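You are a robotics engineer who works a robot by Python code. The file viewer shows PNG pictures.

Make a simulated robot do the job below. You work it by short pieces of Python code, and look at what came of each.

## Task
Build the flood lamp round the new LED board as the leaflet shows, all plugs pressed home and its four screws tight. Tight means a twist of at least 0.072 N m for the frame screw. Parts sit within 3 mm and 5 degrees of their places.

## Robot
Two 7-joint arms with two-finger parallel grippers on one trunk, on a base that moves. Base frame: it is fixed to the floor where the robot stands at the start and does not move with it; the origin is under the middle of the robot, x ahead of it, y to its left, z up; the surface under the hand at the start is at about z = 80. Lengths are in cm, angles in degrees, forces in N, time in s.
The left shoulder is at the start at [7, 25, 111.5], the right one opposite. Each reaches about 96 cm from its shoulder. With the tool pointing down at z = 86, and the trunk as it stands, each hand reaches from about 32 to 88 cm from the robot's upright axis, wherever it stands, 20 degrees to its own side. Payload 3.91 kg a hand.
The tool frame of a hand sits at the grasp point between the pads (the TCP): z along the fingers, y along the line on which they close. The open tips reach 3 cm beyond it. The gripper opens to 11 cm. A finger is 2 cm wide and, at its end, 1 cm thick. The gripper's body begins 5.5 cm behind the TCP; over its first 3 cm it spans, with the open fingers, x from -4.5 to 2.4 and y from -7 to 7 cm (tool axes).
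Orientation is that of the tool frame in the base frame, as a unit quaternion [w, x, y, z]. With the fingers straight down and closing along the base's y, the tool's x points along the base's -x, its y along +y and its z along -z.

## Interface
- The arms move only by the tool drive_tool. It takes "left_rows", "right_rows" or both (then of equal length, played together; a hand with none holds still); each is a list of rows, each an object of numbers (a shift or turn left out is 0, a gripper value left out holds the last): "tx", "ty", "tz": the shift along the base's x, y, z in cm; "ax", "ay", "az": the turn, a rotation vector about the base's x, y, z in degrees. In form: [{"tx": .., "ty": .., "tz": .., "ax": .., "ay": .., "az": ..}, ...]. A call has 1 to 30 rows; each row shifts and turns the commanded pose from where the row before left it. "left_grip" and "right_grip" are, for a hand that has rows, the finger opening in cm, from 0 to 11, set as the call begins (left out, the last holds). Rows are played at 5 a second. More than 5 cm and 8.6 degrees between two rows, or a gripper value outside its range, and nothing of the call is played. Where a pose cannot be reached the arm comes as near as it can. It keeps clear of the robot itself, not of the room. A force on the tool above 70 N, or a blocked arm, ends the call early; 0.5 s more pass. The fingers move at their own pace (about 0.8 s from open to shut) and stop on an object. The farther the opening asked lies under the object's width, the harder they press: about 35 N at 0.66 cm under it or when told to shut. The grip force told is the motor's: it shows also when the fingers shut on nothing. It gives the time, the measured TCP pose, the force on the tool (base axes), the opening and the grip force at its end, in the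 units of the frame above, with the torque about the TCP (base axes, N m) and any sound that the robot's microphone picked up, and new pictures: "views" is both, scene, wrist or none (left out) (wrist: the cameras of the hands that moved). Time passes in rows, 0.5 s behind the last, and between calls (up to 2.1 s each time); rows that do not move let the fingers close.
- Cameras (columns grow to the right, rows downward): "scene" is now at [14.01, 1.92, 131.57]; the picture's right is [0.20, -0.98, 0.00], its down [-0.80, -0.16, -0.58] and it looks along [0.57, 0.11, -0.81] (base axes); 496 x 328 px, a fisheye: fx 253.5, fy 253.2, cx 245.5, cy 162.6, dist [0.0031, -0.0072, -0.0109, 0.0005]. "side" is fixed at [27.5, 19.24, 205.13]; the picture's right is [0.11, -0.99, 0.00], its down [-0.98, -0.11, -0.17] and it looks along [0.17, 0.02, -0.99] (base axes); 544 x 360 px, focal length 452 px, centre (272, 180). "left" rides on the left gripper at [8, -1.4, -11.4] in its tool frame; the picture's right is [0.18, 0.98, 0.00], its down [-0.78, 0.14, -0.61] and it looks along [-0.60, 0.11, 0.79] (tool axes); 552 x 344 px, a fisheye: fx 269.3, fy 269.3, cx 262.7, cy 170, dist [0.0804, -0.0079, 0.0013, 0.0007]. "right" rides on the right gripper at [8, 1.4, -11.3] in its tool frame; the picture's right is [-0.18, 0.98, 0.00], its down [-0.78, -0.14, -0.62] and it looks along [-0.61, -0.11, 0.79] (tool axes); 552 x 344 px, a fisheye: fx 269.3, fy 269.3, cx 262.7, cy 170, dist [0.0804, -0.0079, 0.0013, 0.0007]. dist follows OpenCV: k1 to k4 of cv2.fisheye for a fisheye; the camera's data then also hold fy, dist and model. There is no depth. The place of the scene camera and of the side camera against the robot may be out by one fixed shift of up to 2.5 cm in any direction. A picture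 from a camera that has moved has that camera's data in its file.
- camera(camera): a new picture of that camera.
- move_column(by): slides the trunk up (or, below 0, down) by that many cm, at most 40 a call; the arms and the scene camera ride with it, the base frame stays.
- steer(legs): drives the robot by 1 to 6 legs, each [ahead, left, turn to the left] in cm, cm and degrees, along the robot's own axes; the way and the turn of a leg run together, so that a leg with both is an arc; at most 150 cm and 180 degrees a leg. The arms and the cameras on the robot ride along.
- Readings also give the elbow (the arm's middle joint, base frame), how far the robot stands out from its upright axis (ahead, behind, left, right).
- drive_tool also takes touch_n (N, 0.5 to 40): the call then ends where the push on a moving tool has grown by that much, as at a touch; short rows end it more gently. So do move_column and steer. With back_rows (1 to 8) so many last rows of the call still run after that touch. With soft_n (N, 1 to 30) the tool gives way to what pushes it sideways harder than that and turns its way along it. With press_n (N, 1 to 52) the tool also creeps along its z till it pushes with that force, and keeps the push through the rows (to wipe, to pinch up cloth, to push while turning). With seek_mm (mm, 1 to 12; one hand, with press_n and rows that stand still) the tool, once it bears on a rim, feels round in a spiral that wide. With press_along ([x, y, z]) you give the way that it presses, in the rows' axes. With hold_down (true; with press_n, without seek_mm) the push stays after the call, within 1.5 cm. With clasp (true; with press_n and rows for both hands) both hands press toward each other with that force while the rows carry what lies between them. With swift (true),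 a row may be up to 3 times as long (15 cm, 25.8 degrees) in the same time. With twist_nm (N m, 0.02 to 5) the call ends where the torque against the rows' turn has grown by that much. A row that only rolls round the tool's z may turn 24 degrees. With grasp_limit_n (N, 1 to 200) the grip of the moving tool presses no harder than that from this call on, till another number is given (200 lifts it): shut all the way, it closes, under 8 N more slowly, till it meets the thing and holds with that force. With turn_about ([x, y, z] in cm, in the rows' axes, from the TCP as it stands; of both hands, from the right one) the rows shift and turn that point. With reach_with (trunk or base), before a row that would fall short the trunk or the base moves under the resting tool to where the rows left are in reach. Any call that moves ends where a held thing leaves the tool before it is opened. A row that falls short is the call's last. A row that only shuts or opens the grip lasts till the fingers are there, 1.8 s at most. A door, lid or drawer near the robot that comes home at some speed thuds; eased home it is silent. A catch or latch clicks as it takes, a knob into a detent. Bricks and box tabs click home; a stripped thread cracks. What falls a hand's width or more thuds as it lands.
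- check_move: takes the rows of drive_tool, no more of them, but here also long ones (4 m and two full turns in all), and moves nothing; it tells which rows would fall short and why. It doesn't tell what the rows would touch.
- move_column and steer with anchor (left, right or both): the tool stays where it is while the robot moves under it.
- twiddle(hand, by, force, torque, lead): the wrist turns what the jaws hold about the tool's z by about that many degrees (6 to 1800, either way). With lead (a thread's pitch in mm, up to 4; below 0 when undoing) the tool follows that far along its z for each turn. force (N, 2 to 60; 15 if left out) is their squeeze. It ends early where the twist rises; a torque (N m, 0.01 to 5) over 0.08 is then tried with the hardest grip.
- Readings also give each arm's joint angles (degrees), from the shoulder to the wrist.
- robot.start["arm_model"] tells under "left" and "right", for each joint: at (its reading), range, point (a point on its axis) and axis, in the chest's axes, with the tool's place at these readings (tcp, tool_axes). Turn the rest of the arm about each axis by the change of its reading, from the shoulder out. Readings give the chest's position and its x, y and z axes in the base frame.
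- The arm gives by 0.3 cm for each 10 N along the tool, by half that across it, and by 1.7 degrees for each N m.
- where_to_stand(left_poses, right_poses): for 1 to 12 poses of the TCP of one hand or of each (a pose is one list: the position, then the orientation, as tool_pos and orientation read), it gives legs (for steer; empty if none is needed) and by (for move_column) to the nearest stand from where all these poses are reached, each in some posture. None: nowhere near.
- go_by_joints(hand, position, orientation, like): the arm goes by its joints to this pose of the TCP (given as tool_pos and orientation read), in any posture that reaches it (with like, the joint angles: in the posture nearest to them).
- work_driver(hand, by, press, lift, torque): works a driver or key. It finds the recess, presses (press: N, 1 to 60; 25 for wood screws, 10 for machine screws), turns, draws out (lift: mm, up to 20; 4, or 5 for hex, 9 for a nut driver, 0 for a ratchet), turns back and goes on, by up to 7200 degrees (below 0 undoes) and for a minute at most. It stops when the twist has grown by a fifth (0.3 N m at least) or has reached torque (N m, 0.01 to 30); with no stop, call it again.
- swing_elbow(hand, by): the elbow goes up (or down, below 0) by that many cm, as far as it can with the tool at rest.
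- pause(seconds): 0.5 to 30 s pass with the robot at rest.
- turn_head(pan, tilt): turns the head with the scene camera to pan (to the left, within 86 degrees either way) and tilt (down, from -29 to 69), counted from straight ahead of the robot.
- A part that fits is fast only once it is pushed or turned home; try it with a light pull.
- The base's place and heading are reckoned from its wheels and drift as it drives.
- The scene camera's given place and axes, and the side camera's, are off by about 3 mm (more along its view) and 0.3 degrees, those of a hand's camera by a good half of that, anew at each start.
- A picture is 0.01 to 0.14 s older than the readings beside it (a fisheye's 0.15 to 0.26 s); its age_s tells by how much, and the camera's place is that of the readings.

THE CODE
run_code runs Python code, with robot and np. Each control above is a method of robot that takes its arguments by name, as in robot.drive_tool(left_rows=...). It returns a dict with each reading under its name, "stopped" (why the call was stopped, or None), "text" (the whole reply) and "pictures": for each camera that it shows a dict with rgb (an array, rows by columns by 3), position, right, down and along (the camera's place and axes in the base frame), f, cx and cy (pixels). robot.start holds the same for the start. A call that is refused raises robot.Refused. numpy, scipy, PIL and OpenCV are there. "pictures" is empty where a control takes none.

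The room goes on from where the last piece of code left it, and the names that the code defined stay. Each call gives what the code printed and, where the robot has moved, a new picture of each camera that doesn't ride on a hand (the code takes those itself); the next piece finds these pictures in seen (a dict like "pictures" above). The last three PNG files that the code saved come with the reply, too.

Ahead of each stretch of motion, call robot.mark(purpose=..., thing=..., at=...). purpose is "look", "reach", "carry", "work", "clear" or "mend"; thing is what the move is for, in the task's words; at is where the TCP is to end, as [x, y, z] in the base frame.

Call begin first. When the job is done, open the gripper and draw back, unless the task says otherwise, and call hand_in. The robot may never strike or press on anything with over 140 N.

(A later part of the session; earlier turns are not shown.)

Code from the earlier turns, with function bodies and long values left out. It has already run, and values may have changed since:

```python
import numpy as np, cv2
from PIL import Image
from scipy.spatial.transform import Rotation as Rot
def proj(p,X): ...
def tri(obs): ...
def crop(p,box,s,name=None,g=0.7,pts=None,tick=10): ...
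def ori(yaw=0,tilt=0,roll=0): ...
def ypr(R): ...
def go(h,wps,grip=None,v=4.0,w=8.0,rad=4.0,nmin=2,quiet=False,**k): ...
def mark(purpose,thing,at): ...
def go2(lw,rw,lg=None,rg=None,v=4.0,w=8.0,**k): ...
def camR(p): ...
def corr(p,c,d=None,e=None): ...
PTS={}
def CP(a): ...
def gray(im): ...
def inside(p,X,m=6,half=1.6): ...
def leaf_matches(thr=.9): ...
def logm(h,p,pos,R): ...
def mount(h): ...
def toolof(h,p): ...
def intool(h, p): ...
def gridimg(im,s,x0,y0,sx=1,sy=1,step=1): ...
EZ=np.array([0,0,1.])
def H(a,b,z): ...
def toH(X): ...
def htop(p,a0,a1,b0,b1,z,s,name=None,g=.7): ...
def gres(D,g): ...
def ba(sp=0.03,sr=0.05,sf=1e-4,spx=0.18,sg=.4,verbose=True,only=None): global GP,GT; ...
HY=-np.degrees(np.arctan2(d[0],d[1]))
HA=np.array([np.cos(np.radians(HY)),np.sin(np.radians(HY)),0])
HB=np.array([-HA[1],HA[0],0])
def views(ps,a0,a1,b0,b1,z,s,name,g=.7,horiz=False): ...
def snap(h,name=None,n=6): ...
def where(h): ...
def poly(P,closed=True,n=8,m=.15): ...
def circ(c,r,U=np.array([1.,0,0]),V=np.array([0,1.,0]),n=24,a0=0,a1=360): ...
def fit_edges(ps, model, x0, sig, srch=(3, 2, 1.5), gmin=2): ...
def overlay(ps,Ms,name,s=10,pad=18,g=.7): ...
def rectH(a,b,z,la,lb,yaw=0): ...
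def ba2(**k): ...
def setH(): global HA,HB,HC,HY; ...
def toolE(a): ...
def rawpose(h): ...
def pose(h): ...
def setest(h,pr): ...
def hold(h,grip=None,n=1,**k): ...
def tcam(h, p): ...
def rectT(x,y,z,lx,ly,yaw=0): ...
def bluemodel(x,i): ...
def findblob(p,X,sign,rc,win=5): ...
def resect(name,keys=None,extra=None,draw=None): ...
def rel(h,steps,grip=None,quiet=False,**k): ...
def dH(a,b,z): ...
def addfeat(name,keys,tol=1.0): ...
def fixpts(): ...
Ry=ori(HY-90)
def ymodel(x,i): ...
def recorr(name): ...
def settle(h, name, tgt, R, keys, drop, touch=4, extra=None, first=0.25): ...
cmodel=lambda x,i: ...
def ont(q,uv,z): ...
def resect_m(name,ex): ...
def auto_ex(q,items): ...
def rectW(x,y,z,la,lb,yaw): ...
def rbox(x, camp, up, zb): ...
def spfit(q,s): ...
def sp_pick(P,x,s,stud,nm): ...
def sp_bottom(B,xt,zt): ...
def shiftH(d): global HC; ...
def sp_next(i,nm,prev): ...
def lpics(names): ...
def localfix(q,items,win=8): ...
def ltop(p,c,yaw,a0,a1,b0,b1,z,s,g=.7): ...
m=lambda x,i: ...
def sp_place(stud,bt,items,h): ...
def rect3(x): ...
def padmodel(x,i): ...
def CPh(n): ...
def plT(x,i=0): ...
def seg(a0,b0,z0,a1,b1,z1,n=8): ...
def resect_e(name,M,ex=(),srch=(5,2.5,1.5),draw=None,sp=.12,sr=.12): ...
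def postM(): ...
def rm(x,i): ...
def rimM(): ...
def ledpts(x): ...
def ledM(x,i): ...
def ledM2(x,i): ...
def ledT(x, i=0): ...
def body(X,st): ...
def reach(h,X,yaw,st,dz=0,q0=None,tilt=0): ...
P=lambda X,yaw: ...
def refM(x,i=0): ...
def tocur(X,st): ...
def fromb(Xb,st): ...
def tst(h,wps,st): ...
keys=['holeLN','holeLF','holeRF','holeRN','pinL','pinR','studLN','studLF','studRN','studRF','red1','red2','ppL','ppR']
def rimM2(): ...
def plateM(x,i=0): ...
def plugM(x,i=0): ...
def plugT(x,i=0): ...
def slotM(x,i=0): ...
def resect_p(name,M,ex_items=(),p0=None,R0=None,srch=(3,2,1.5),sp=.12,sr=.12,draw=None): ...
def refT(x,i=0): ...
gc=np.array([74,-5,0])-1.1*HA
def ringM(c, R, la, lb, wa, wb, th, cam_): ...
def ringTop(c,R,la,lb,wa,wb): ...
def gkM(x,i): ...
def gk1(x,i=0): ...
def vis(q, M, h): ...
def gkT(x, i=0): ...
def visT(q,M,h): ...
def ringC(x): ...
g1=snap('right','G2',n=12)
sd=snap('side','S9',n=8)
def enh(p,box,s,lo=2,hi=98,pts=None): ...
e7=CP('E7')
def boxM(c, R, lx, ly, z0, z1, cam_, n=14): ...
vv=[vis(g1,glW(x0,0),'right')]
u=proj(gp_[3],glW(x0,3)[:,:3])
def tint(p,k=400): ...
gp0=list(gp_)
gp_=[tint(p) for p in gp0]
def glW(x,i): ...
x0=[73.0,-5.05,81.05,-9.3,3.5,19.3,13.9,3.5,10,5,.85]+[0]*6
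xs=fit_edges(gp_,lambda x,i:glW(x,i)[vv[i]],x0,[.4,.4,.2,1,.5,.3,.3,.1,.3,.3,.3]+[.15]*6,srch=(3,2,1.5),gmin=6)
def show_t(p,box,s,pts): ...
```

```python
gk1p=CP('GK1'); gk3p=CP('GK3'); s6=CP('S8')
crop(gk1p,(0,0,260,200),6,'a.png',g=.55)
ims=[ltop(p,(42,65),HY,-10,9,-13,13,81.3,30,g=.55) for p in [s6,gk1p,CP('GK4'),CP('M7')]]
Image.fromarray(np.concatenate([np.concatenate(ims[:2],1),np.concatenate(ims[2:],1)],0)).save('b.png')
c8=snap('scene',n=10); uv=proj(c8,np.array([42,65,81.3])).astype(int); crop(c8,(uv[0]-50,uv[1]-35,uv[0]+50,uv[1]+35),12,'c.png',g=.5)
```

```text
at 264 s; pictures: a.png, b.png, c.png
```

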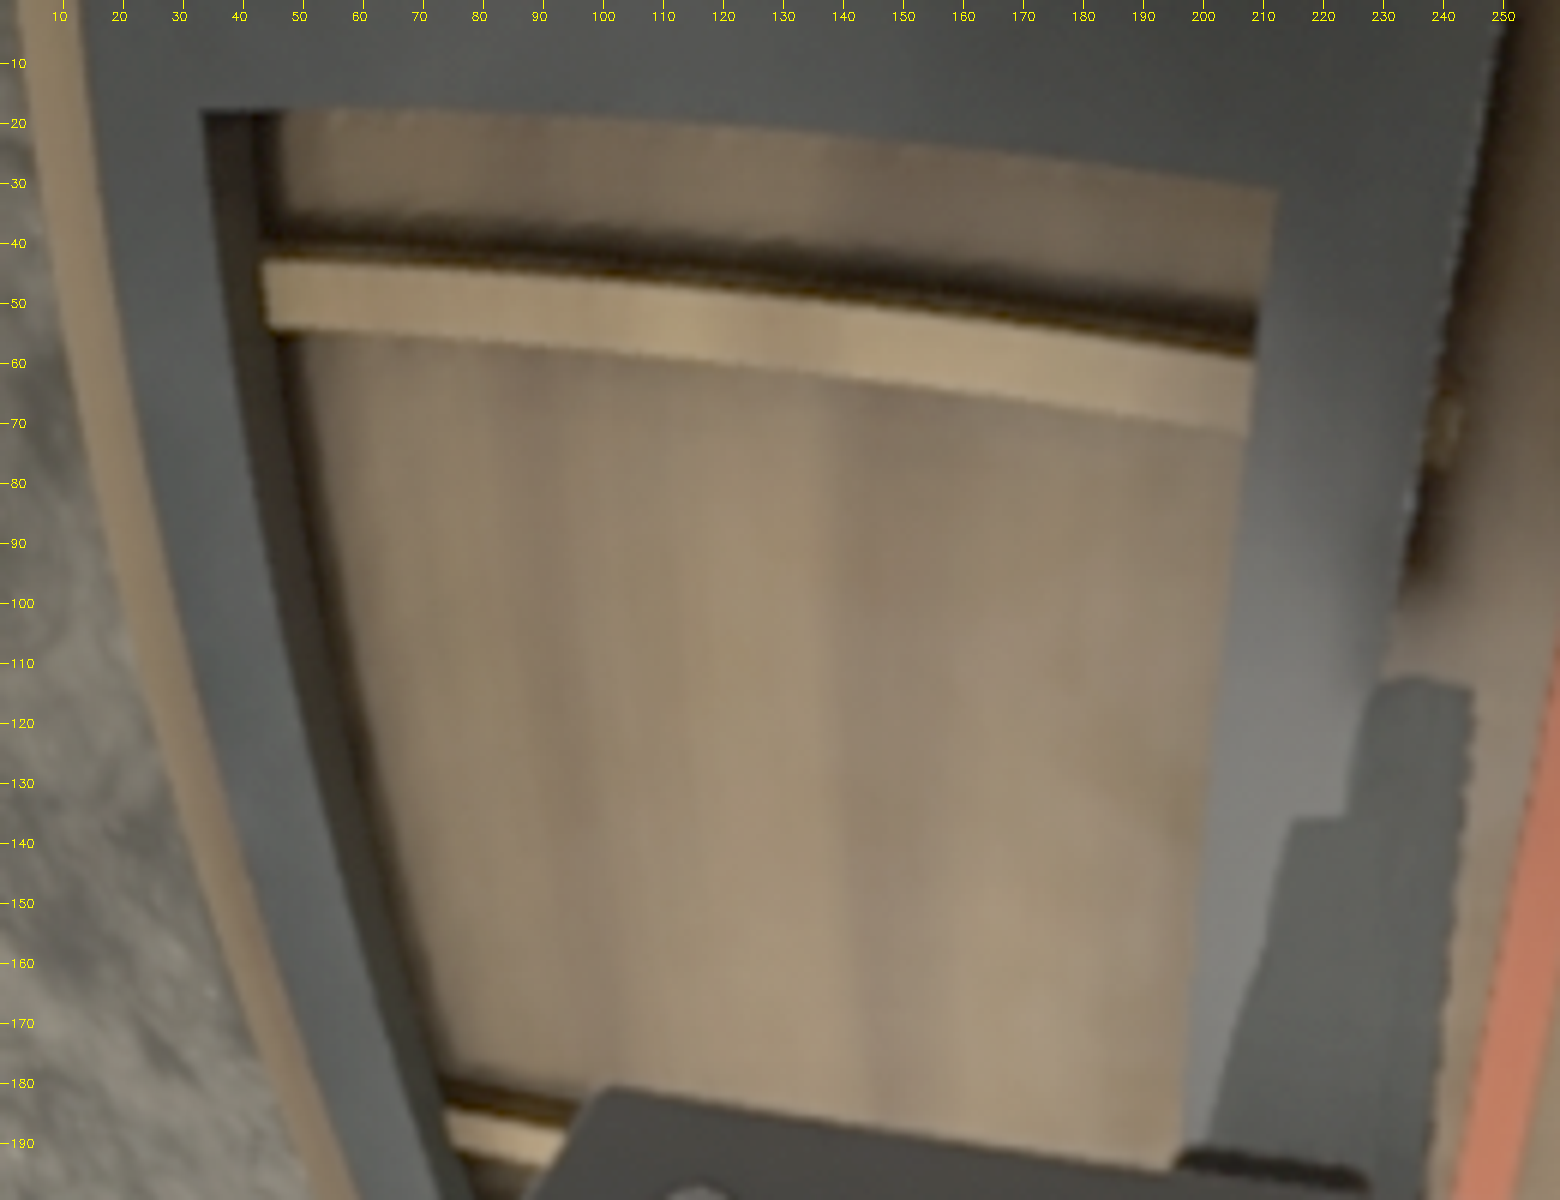

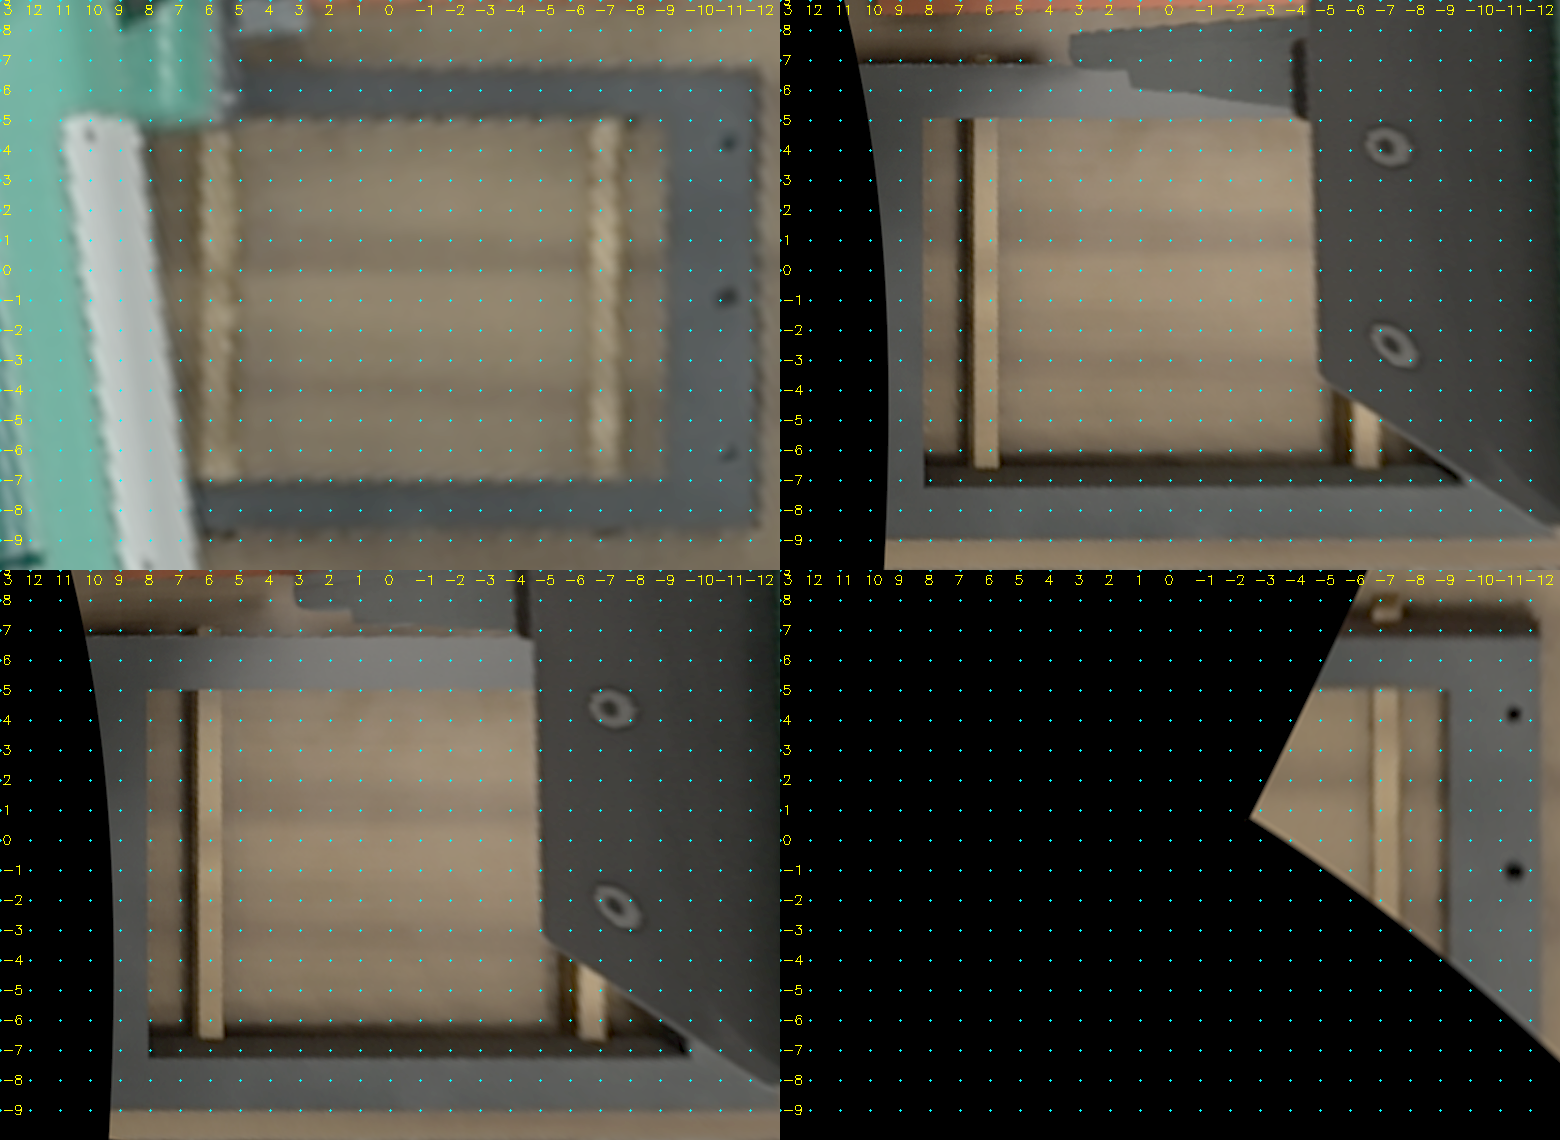

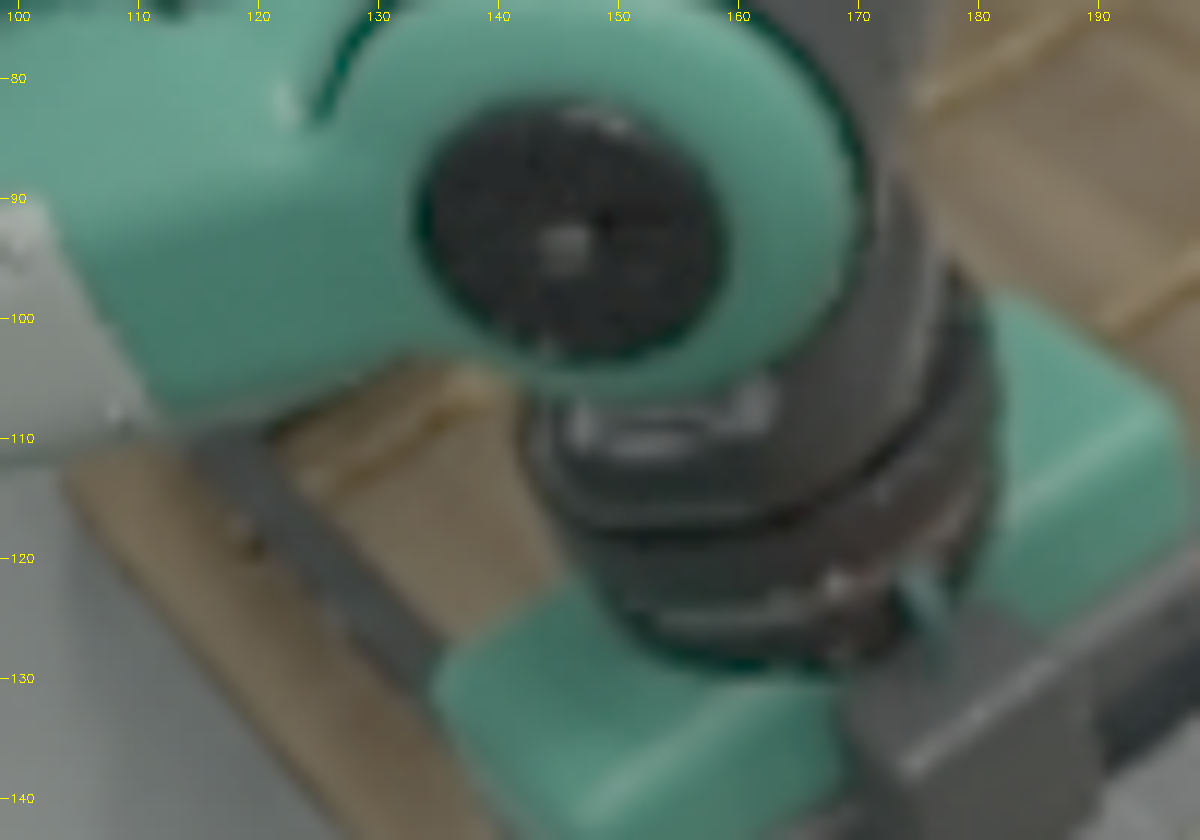

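```python
mark('clear','gasket',H(-6.8,4,94.5))
r=rel('left',[(0,0,0),(0,0,0),(0,0,.6),(0,0,1.6),tuple(dH(.3,.7,2.2))],grip=1.8)
qa=snap('left','GK9')
fg=np.array([42,65,0])+5.9*HA+1.35*HB
Rgl=ori(xs[3],-xs[4]); gn=Rot.from_euler('ZYX',[xs[3],xs[4],0],degrees=True).apply(EZ); gg=np.array(xs[:3])+3.1*gn+dH(0,.07,0)
setest('right',g1['tool'])
mark('reach','frame and glass',fg+[0,0,84])
r=go2([(H(0,18,96),Ry),(fg+[0,0,91],Ry),(fg+[0,0,87],Ry)],[(gg+2.2*gn,Rgl)],lg=3.2)
f1=snap('left','F1'); g2=snap('right','G3')
crop(qa,(230,0,520,240),5,'a.png',g=.65)
crop(f1,(0,0,400,230),4,'b.png',g=.6)
Image.fromarray(show_t(tint(g2),(110,0,400,220),5,proj(g2,glW(xs,0)[:,:3]))).save('c.png'); print(g2['tool'][0],gg+2.2*gn)
```

```text
left [30.92, 39.98, 94.82] ypr [-9.892e+01  3.000e-02 -3.200e-01] F [0.0, 0.1, -0.5] M [0.04, 0.01, 0.0] w 1.81 g 0.1 J [78.8, 54.5, -71.4, 132.5, 91.6, -101.5, -44.6] elb [7.9, 68.03, 106.28]
 t 266.3 stopped None ["left joints allow a turn about the tool's z of: [120.0, -210.0]"]
left [47.94, 65.23, 86.91] ypr [-9.892e+01 -3.000e-02  3.200e-01] F [-0.7, -0.6, 0.0] M [0.01, 0.0, -0.01] w 3.16 g 0.1 J [75.3, 50.2, -74.8, 80.4, 80.1, -91.6, -93.0] elb [10.38, 67.18, 105.09]
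right [73.19, -5.32, 86.33] ypr [-9.18 -3.23  0.09] F [0.4, -0.6, 0.8] M [0.01, 0.0, 0.0] w 6.98 g 0.1 J [82.4, 53.7, -87.4, 87.7, -91.5, 87.2, -114.0] elb [52.24, -35.1, 107.81]
 t 269.6 stopped None ["left joints allow a turn about the tool's z of: [80.0, -270.0]", "right joints allow a turn about the tool's z of: [280.0, -50.0]"]
[73.36440266 -5.06031429 86.39895982] [73.28313783 -5.10997274 86.39694373]
at 270 s; pictures: scene, side, a.png, b.png, c.png
```

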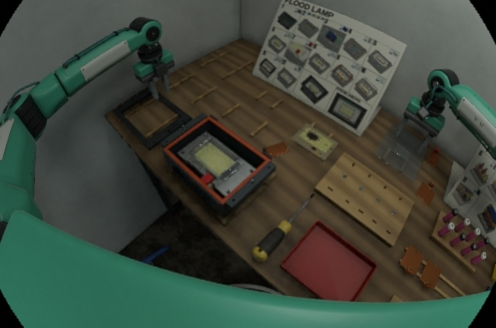

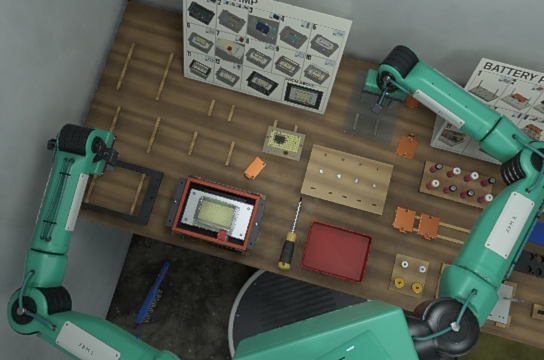

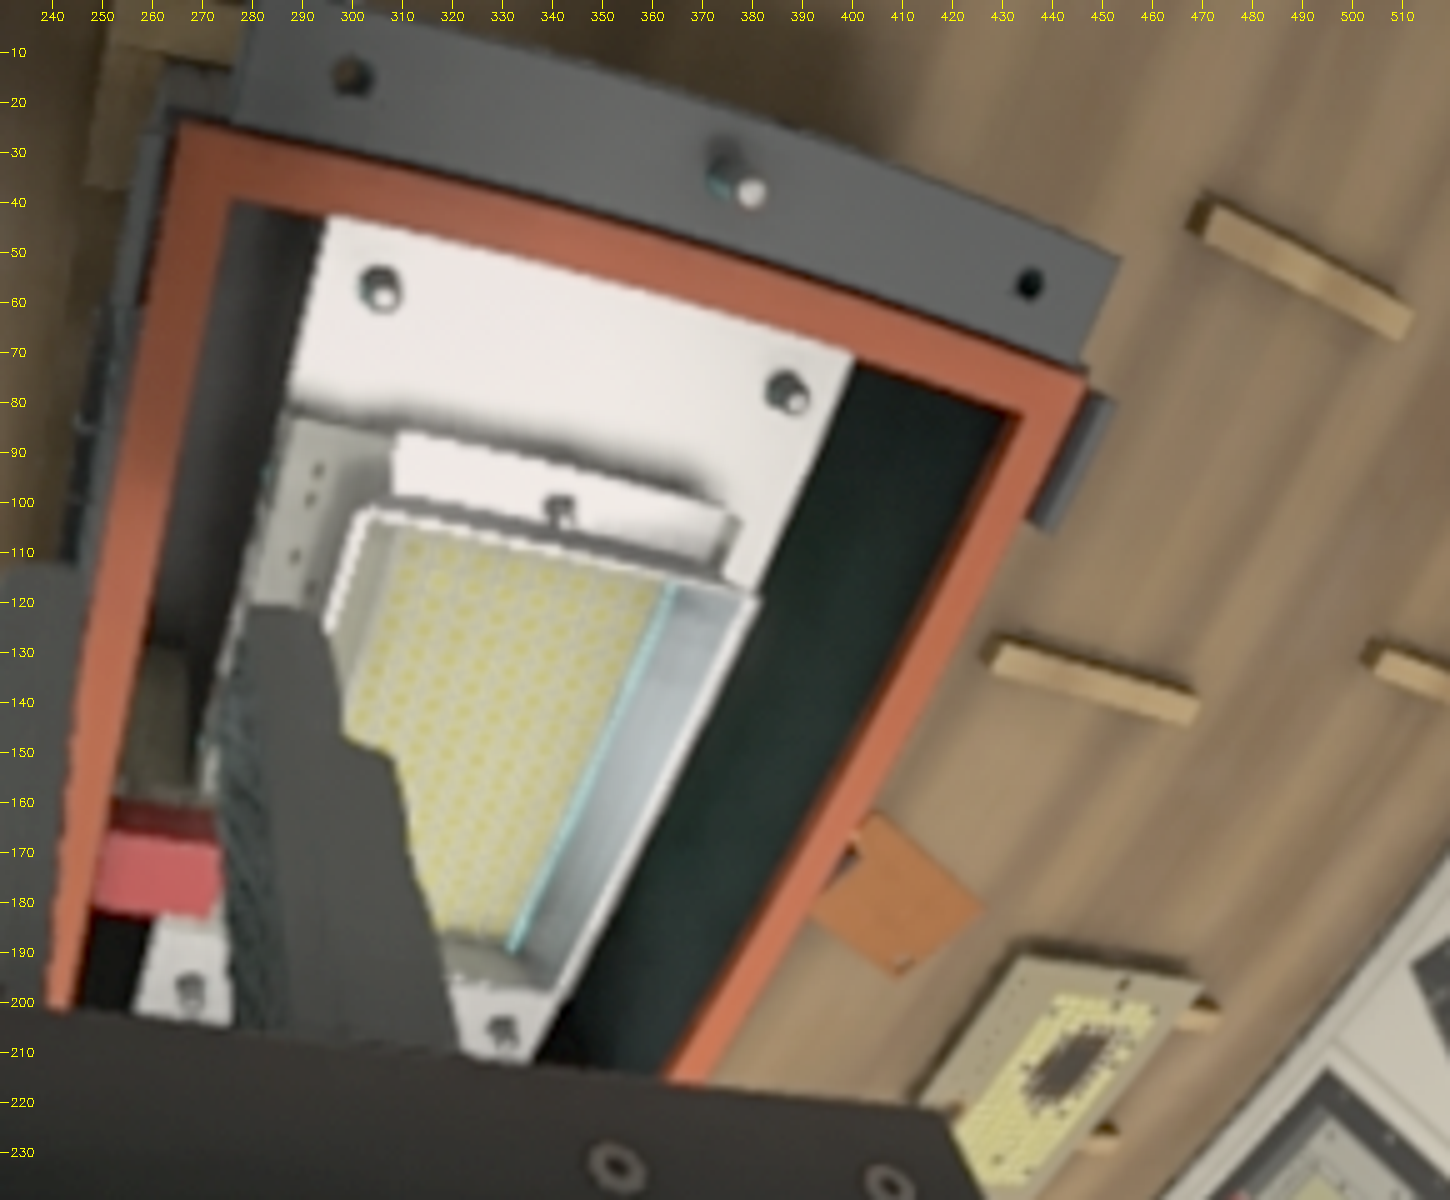

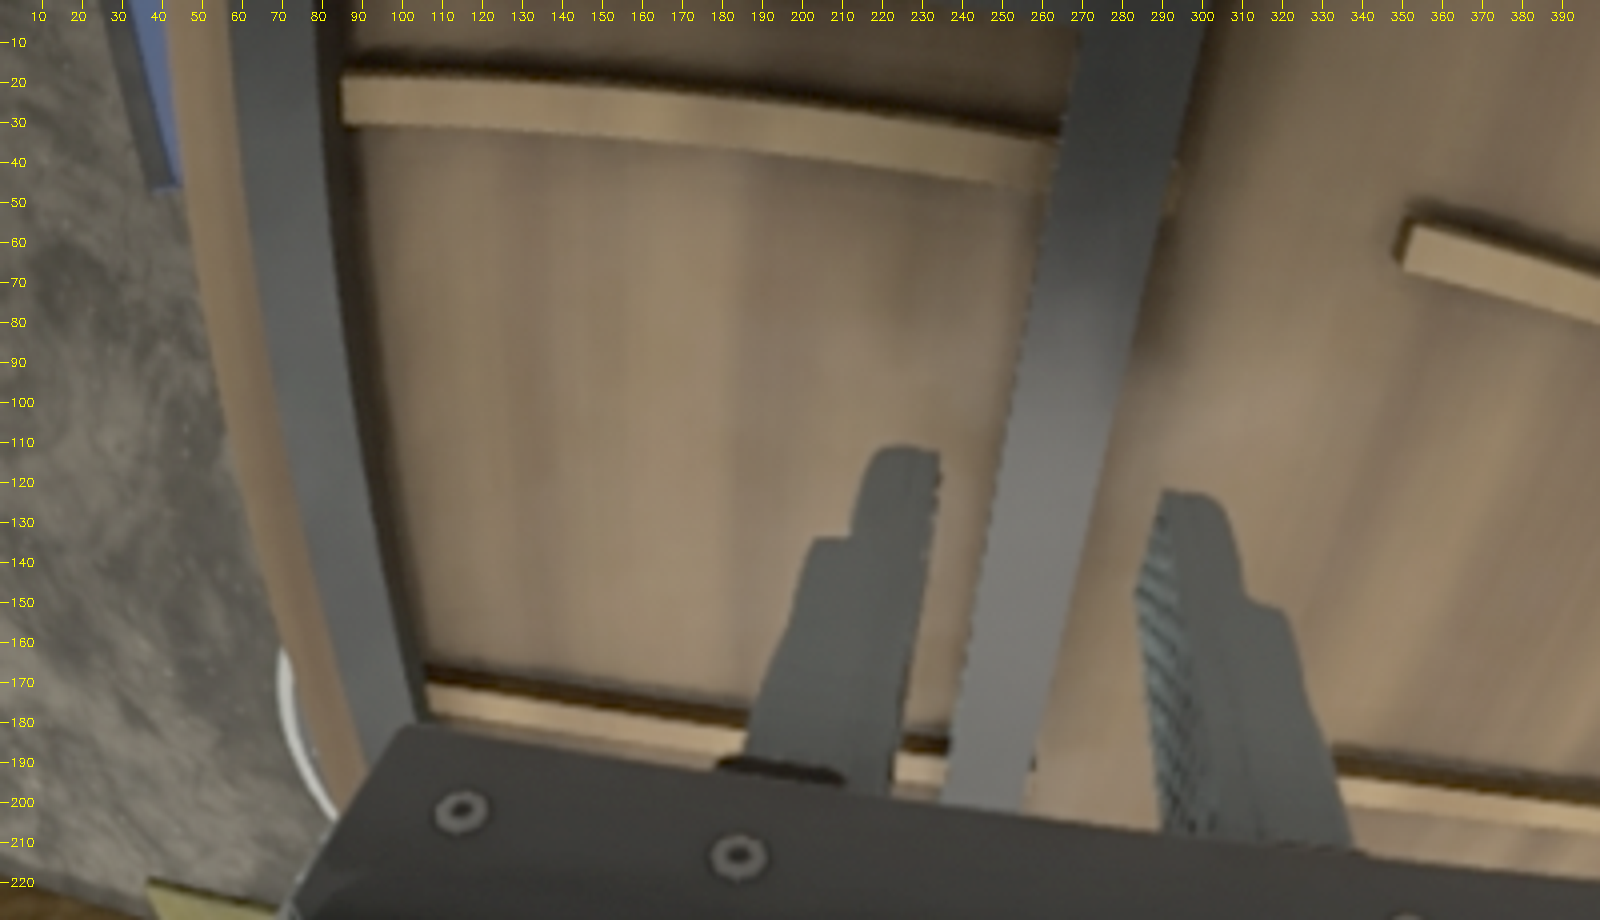

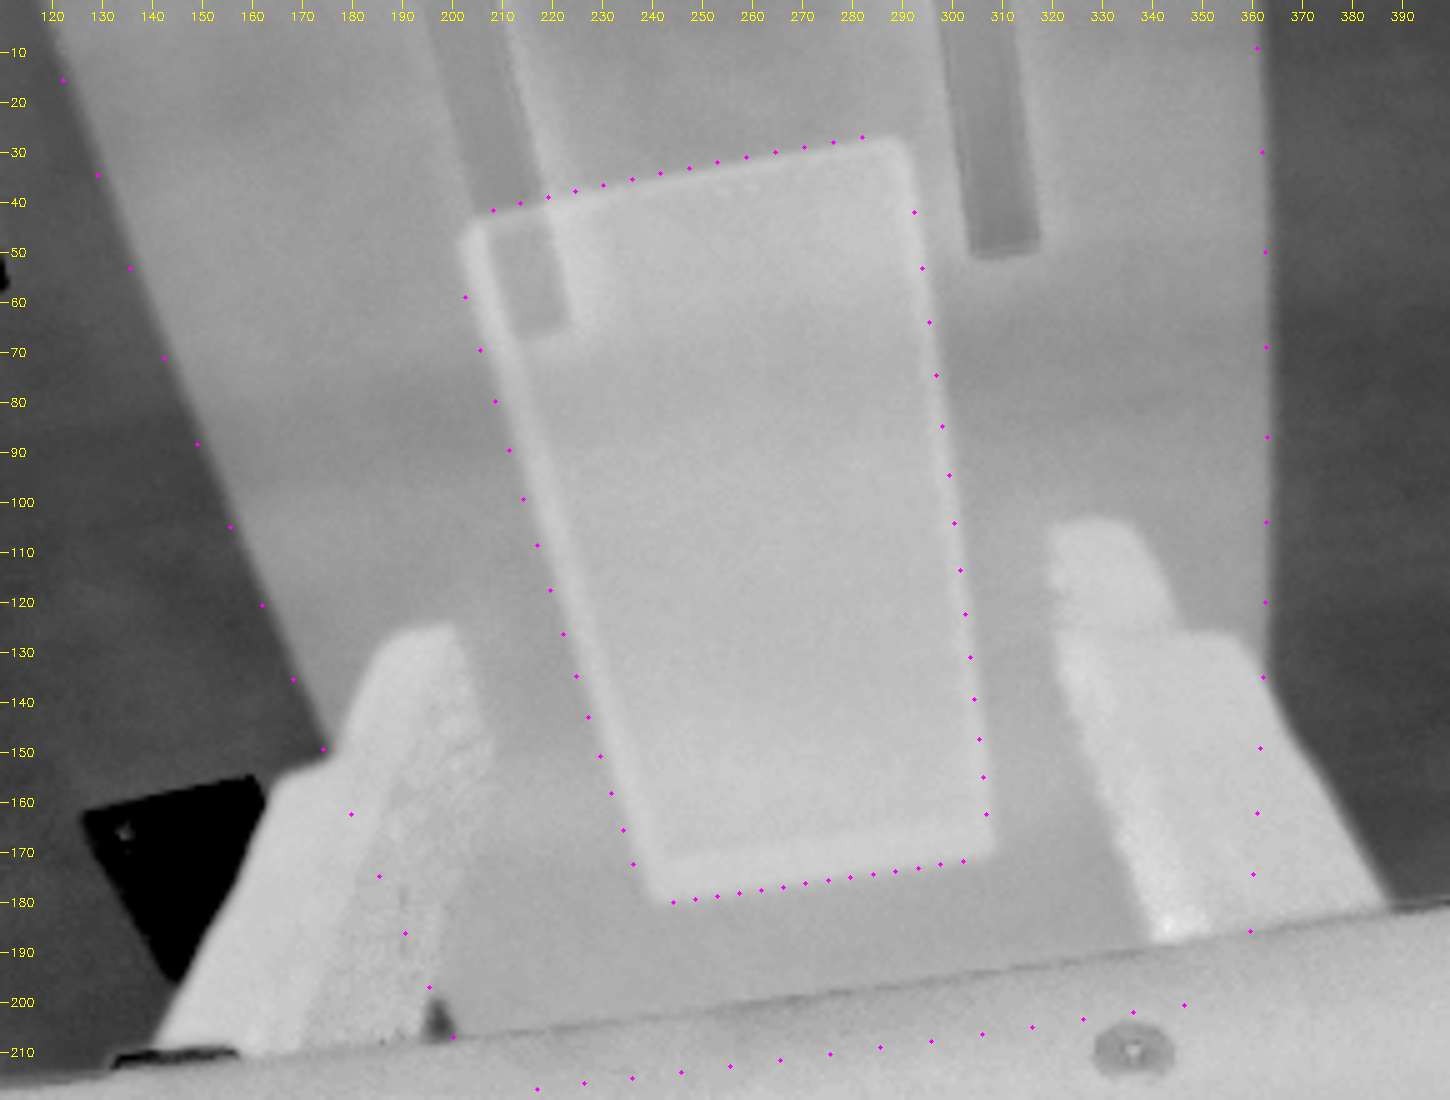

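```python
gp_=[tint(g2),tint(g1),tint(e7),tint(sd)]
def glW(x,i):
    R=Rot.from_euler('ZYX',[x[3],x[4],0],degrees=True); c=np.array(x[:3])+(x[11+3*(i-1):14+3*(i-1)] if i else 0); cam_=gp_[i]['position']
    return np.concatenate([boxM(c,R,x[5],x[6],-.35,0,cam_),boxM(c+R.apply([x[7],0,0]),R,x[8],x[9],0,x[10],cam_)])
x0=np.r_[xs[:7],0,10.4,5.3,.8,[0]*9]
vv2=[vis(g2,glW(x0,0),'right'),vv[0],vv[1],vv[2]]
xs2=fit_edges(gp_,lambda x,i:glW(x,i)[vv2[i]],x0,[.4,.4,.2,1,.5,.05,.05,.2,.3,.3,.3]+[.1]*9,srch=(3,2,1.5),gmin=6)
tp_,R_=g2['tool']; print('glass centre in tool',R_.inv().apply(xs2[:3]-tp_).round(3))
d=R_.apply(R_.inv().apply(xs2[:3]-tp_)-np.array([0,-.07,3.12])); print(d)
mark('reach','glass',tp_+d)
r=rel('right',[tuple(d*.45),tuple(d*.35),tuple(d*.2)],touch_n=4)
g3=snap('right','G4')
r=hold('right',0,n=2)
g4=snap('right','G5')
Image.fromarray(np.concatenate([crop(p,(110,0,420,220),4,g=.8) for p in(g3,g4)],0)).save('a.png')
```

```text
fit [ 7.3086e+01 -5.0560e+00  8.0972e+01 -9.0660e+00  3.4290e+00  1.9673e+01
  1.4207e+01 -1.1000e-01  1.0334e+01  5.3390e+00  9.3900e-01 -7.2000e-02
 -7.5000e-02  1.2400e-01  1.4700e-01 -2.4000e-02 -1.3000e-01 -1.2600e-01
  6.5000e-02 -9.0000e-03] n 340 / 361 rms 0.43
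glass centre in tool [-0.039 -0.041  5.434]
[-0.08912343  0.04411666 -2.3124027 ]
right [73.13, -5.2, 83.93] ypr [-9.18 -3.23  0.09] F [0.2, -0.5, 0.4] M [0.0, 0.0, -0.03] w 6.98 g 0.1 J [80.3, 53.4, -88.0, 87.2, -92.6, 85.1, -114.2] elb [51.99, -35.04, 107.49]
 t 270.9 stopped None ["right joints allow a turn about the tool's z of: [280.0, -50.0]"]
right [73.1, -5.17, 83.93] ypr [-9.07 -3.22 -0.03] F [-0.2, -0.2, 0.1] M [0.06, 0.02, -0.03] w 5.31 g 35.0 J [80.3, 53.4, -88.0, 87.2, -92.6, 85.1, -114.2] elb [51.99, -35.04, 107.49]
 t 272.0 stopped None ["right joints allow a turn about the tool's z of: [280.0, -50.0]"]
at 272 s; pictures: scene, side, a.png
```

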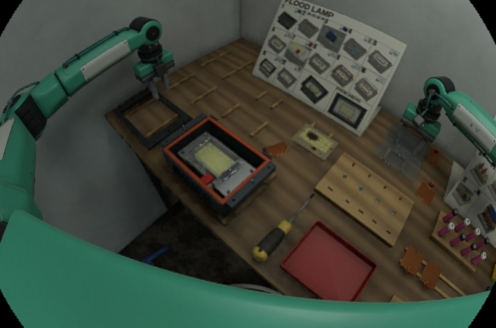

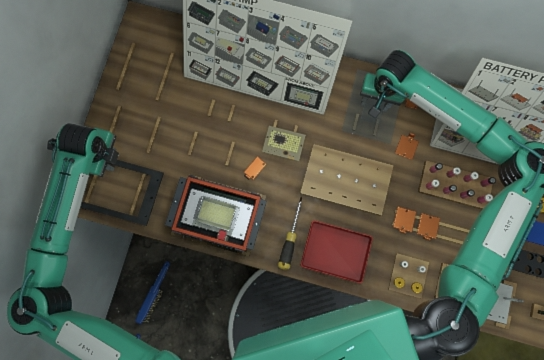

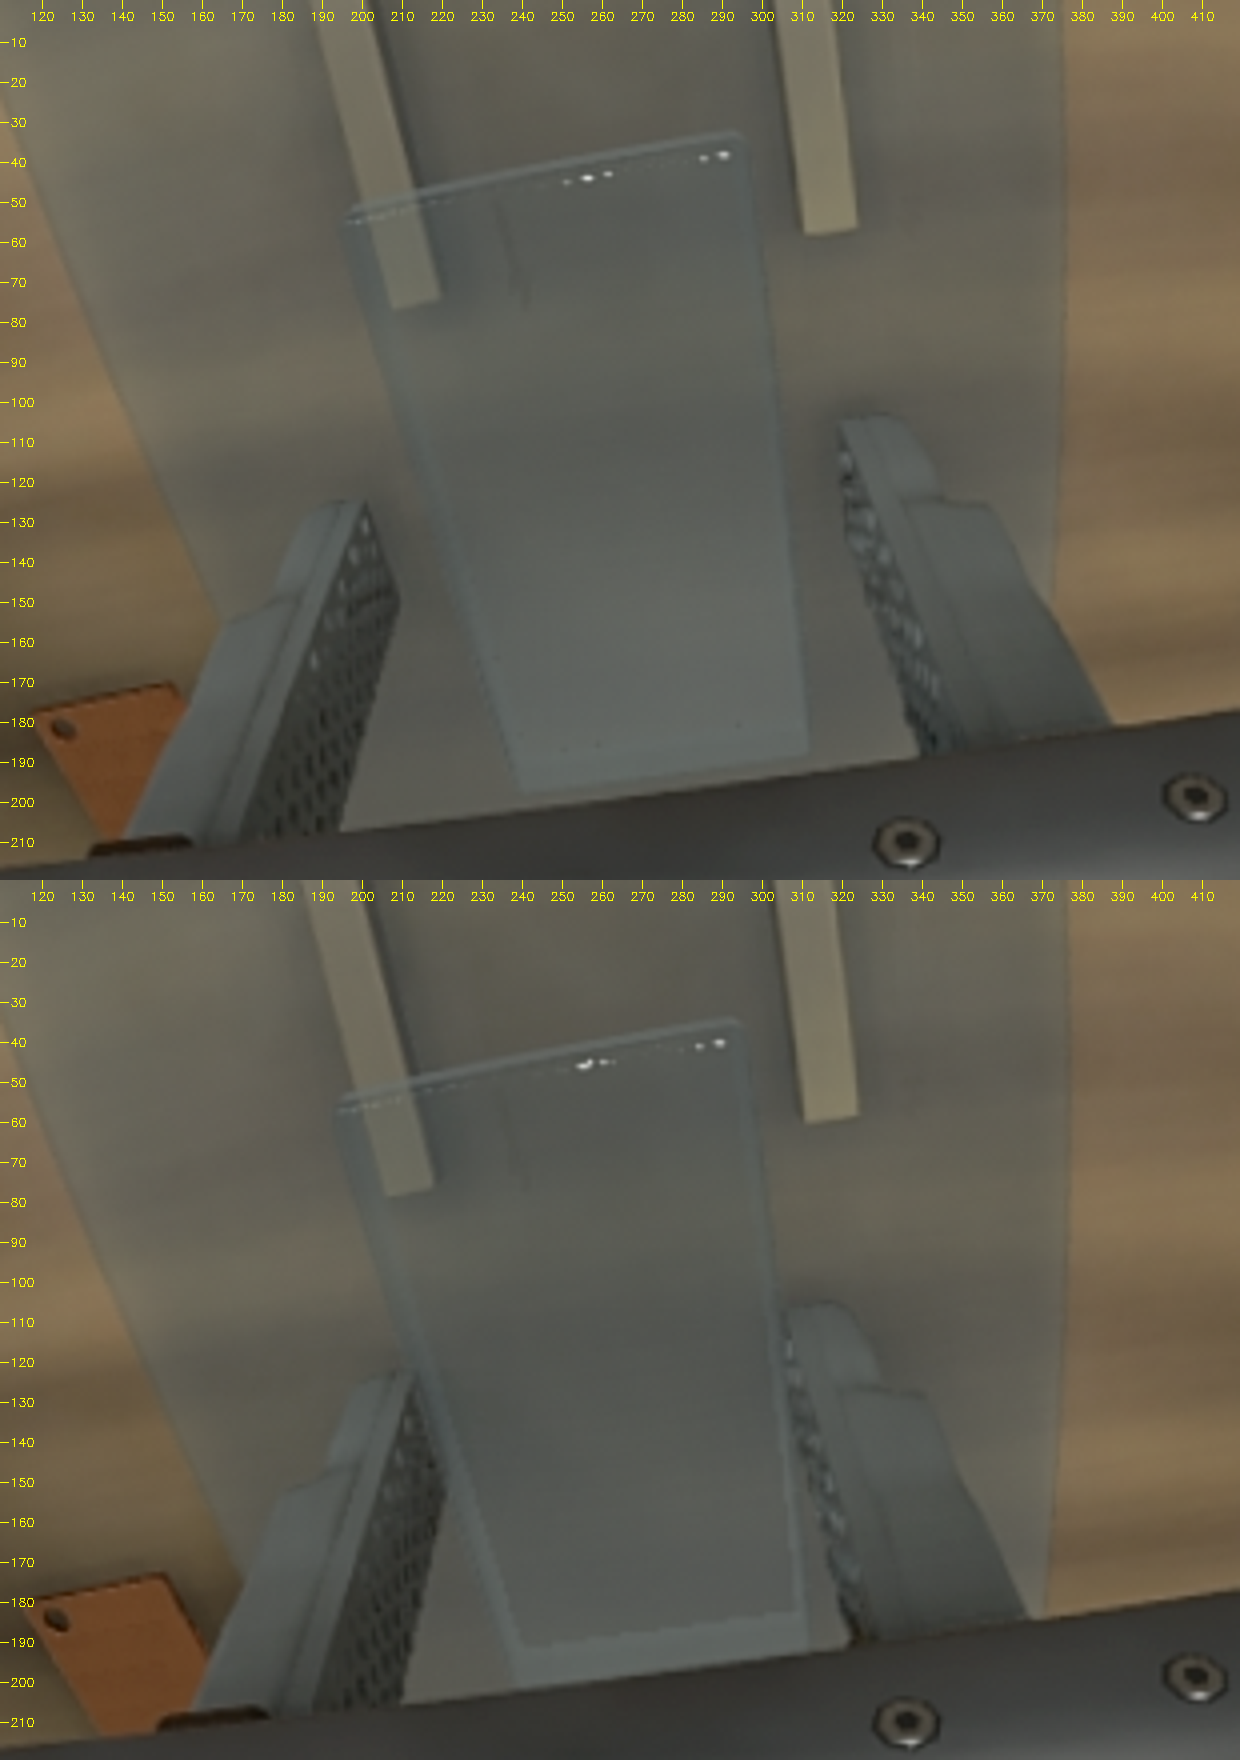

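```python
mark('carry','glass',H(0,0,91.3))
r=rel('right',[(0,0,.4),(-.1,0,1.0),(-.4,0,1.6)])
g5=snap('right','G6')
tg5=tint(tcam('right',g5)); tg4=tint(tcam('right',g4))
RTG=Rot.from_matrix(np.array([[-1,0,0],[0,1,0],[0,0,-1.]]).T)
def glT(x,i=0):
    R=Rot.from_euler('ZXY',x[3:6],degrees=True)*RTG; c=np.array(x[:3]); cam_=tg5['position']
    return np.concatenate([boxM(c,R,19.68,14.2,-.35,0,cam_),boxM(c+R.apply([x[9],0,0]),R,x[6],x[7],0,x[8],cam_)])
x0=[0,-.07,3.1,0,0,0,10.35,5.33,.9,0]; vg=visT(g5,glT(x0),'right')
xa=fit_edges([tg4],lambda x,i:glT(x)[vg],x0,[.3,.1,.2,1,.2,.2,.1,.1,.1,.001],srch=(3,2,1.5),gmin=6)
xb_=fit_edges([tg5],lambda x,i:glT(x)[vg],xa,[.3,.1,.2,1,1,1,.005,.005,.005,.001],srch=(3,2,1.5),gmin=6)
Image.fromarray(show_t(tg5,(90,0,420,220),5,proj(tg5,glT(xb_)[vg][:,:3]))).save('a.png')
```

```text
right [72.73, -5.03, 87.07] ypr [-9.19 -3.44 -0.16] F [-0.8, 0.0, -1.2] M [-0.01, 0.0, 0.0] w 5.31 g 34.8 J [82.6, 54.2, -86.8, 89.1, -91.3, 88.2, -113.1] elb [52.13, -35.76, 108.16]
 t 273.2 stopped None ["right joints allow a turn about the tool's z of: [280.0, -50.0]"]
fit [ 0.048 -0.059  3.049 -0.182  0.06  -0.094 10.353  5.366  0.881 -0.   ] n 43 / 43 rms 0.42
fit [ 0.043 -0.077  3.027  0.048 -0.13  -0.888 10.353  5.364  0.881 -0.   ] n 42 / 43 rms 0.34
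at 273 s; pictures: scene, side, a.png
```

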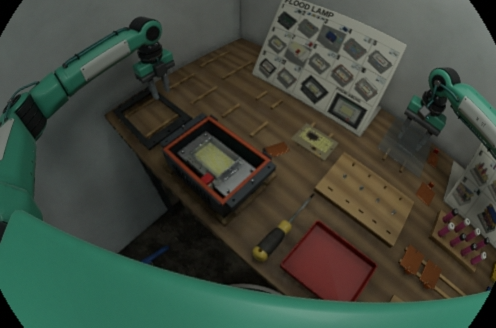

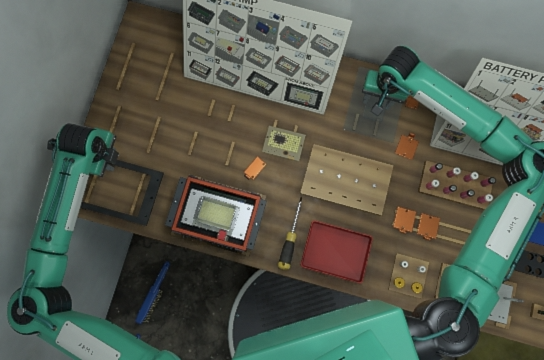

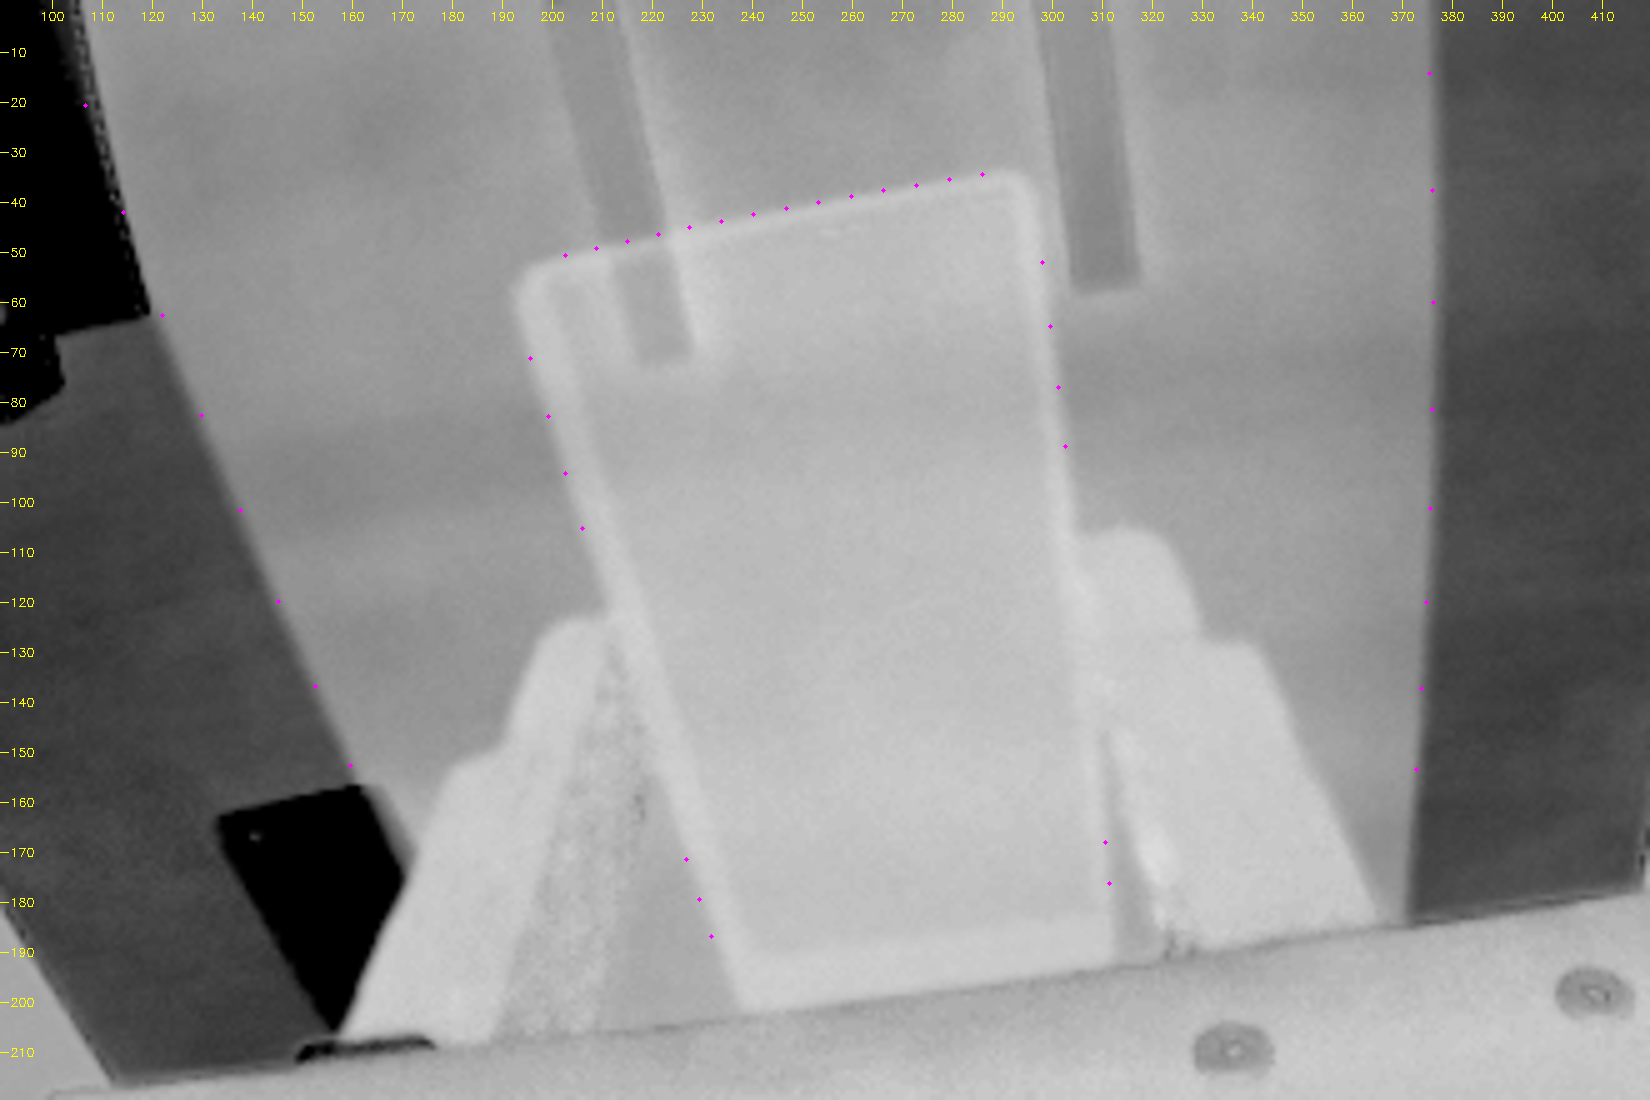

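```python
tgl=H(.07,-.07,91.23)
mark('carry','glass',tgl)
r=go('right',[((64,-3,93.5),ori(-22,-1.5)),(H(3,-10,96.5),ori(-92)),(tgl+[0,0,3.6],Ry),(tgl+[0,0,1.0],Ry)],v=3.8,rad=5)
q=snap('right','G7',n=10); sd=snap('side','S10',n=10); sc=snap('scene','C10',n=10); f1=snap('left','F2')
X=np.array([PTS[k] for k in keys])
crop(q,(90,0,420,220),5,'a.png',g=.7,pts=proj(q,X)); where('right')
crop(sd,(160,168,272,256),12,'b.png',g=.7); crop(sc,(150,100,290,215),9,'c.png',g=.6)
```

```text
right [36.77, 34.58, 91.94] ypr [-98.76   0.4    0.11] F [0.1, 0.0, -1.5] M [0.01, 0.02, -0.01] w 5.31 g 35.2 J [88.7, -0.5, -89.3, 96.1, -91.2, 91.1, 38.3] elb [52.96, 1.35, 110.74]
 t 277.8 stopped None ["right joints allow a turn about the tool's z of: [130.0, -210.0]"]
right true [36.87 34.68 91.96] H [ 0.22 -0.18 91.96] ypr [-9.879e+01  3.600e-01  4.000e-02]
at 278 s; pictures: scene, side, a.png, b.png, c.png
```

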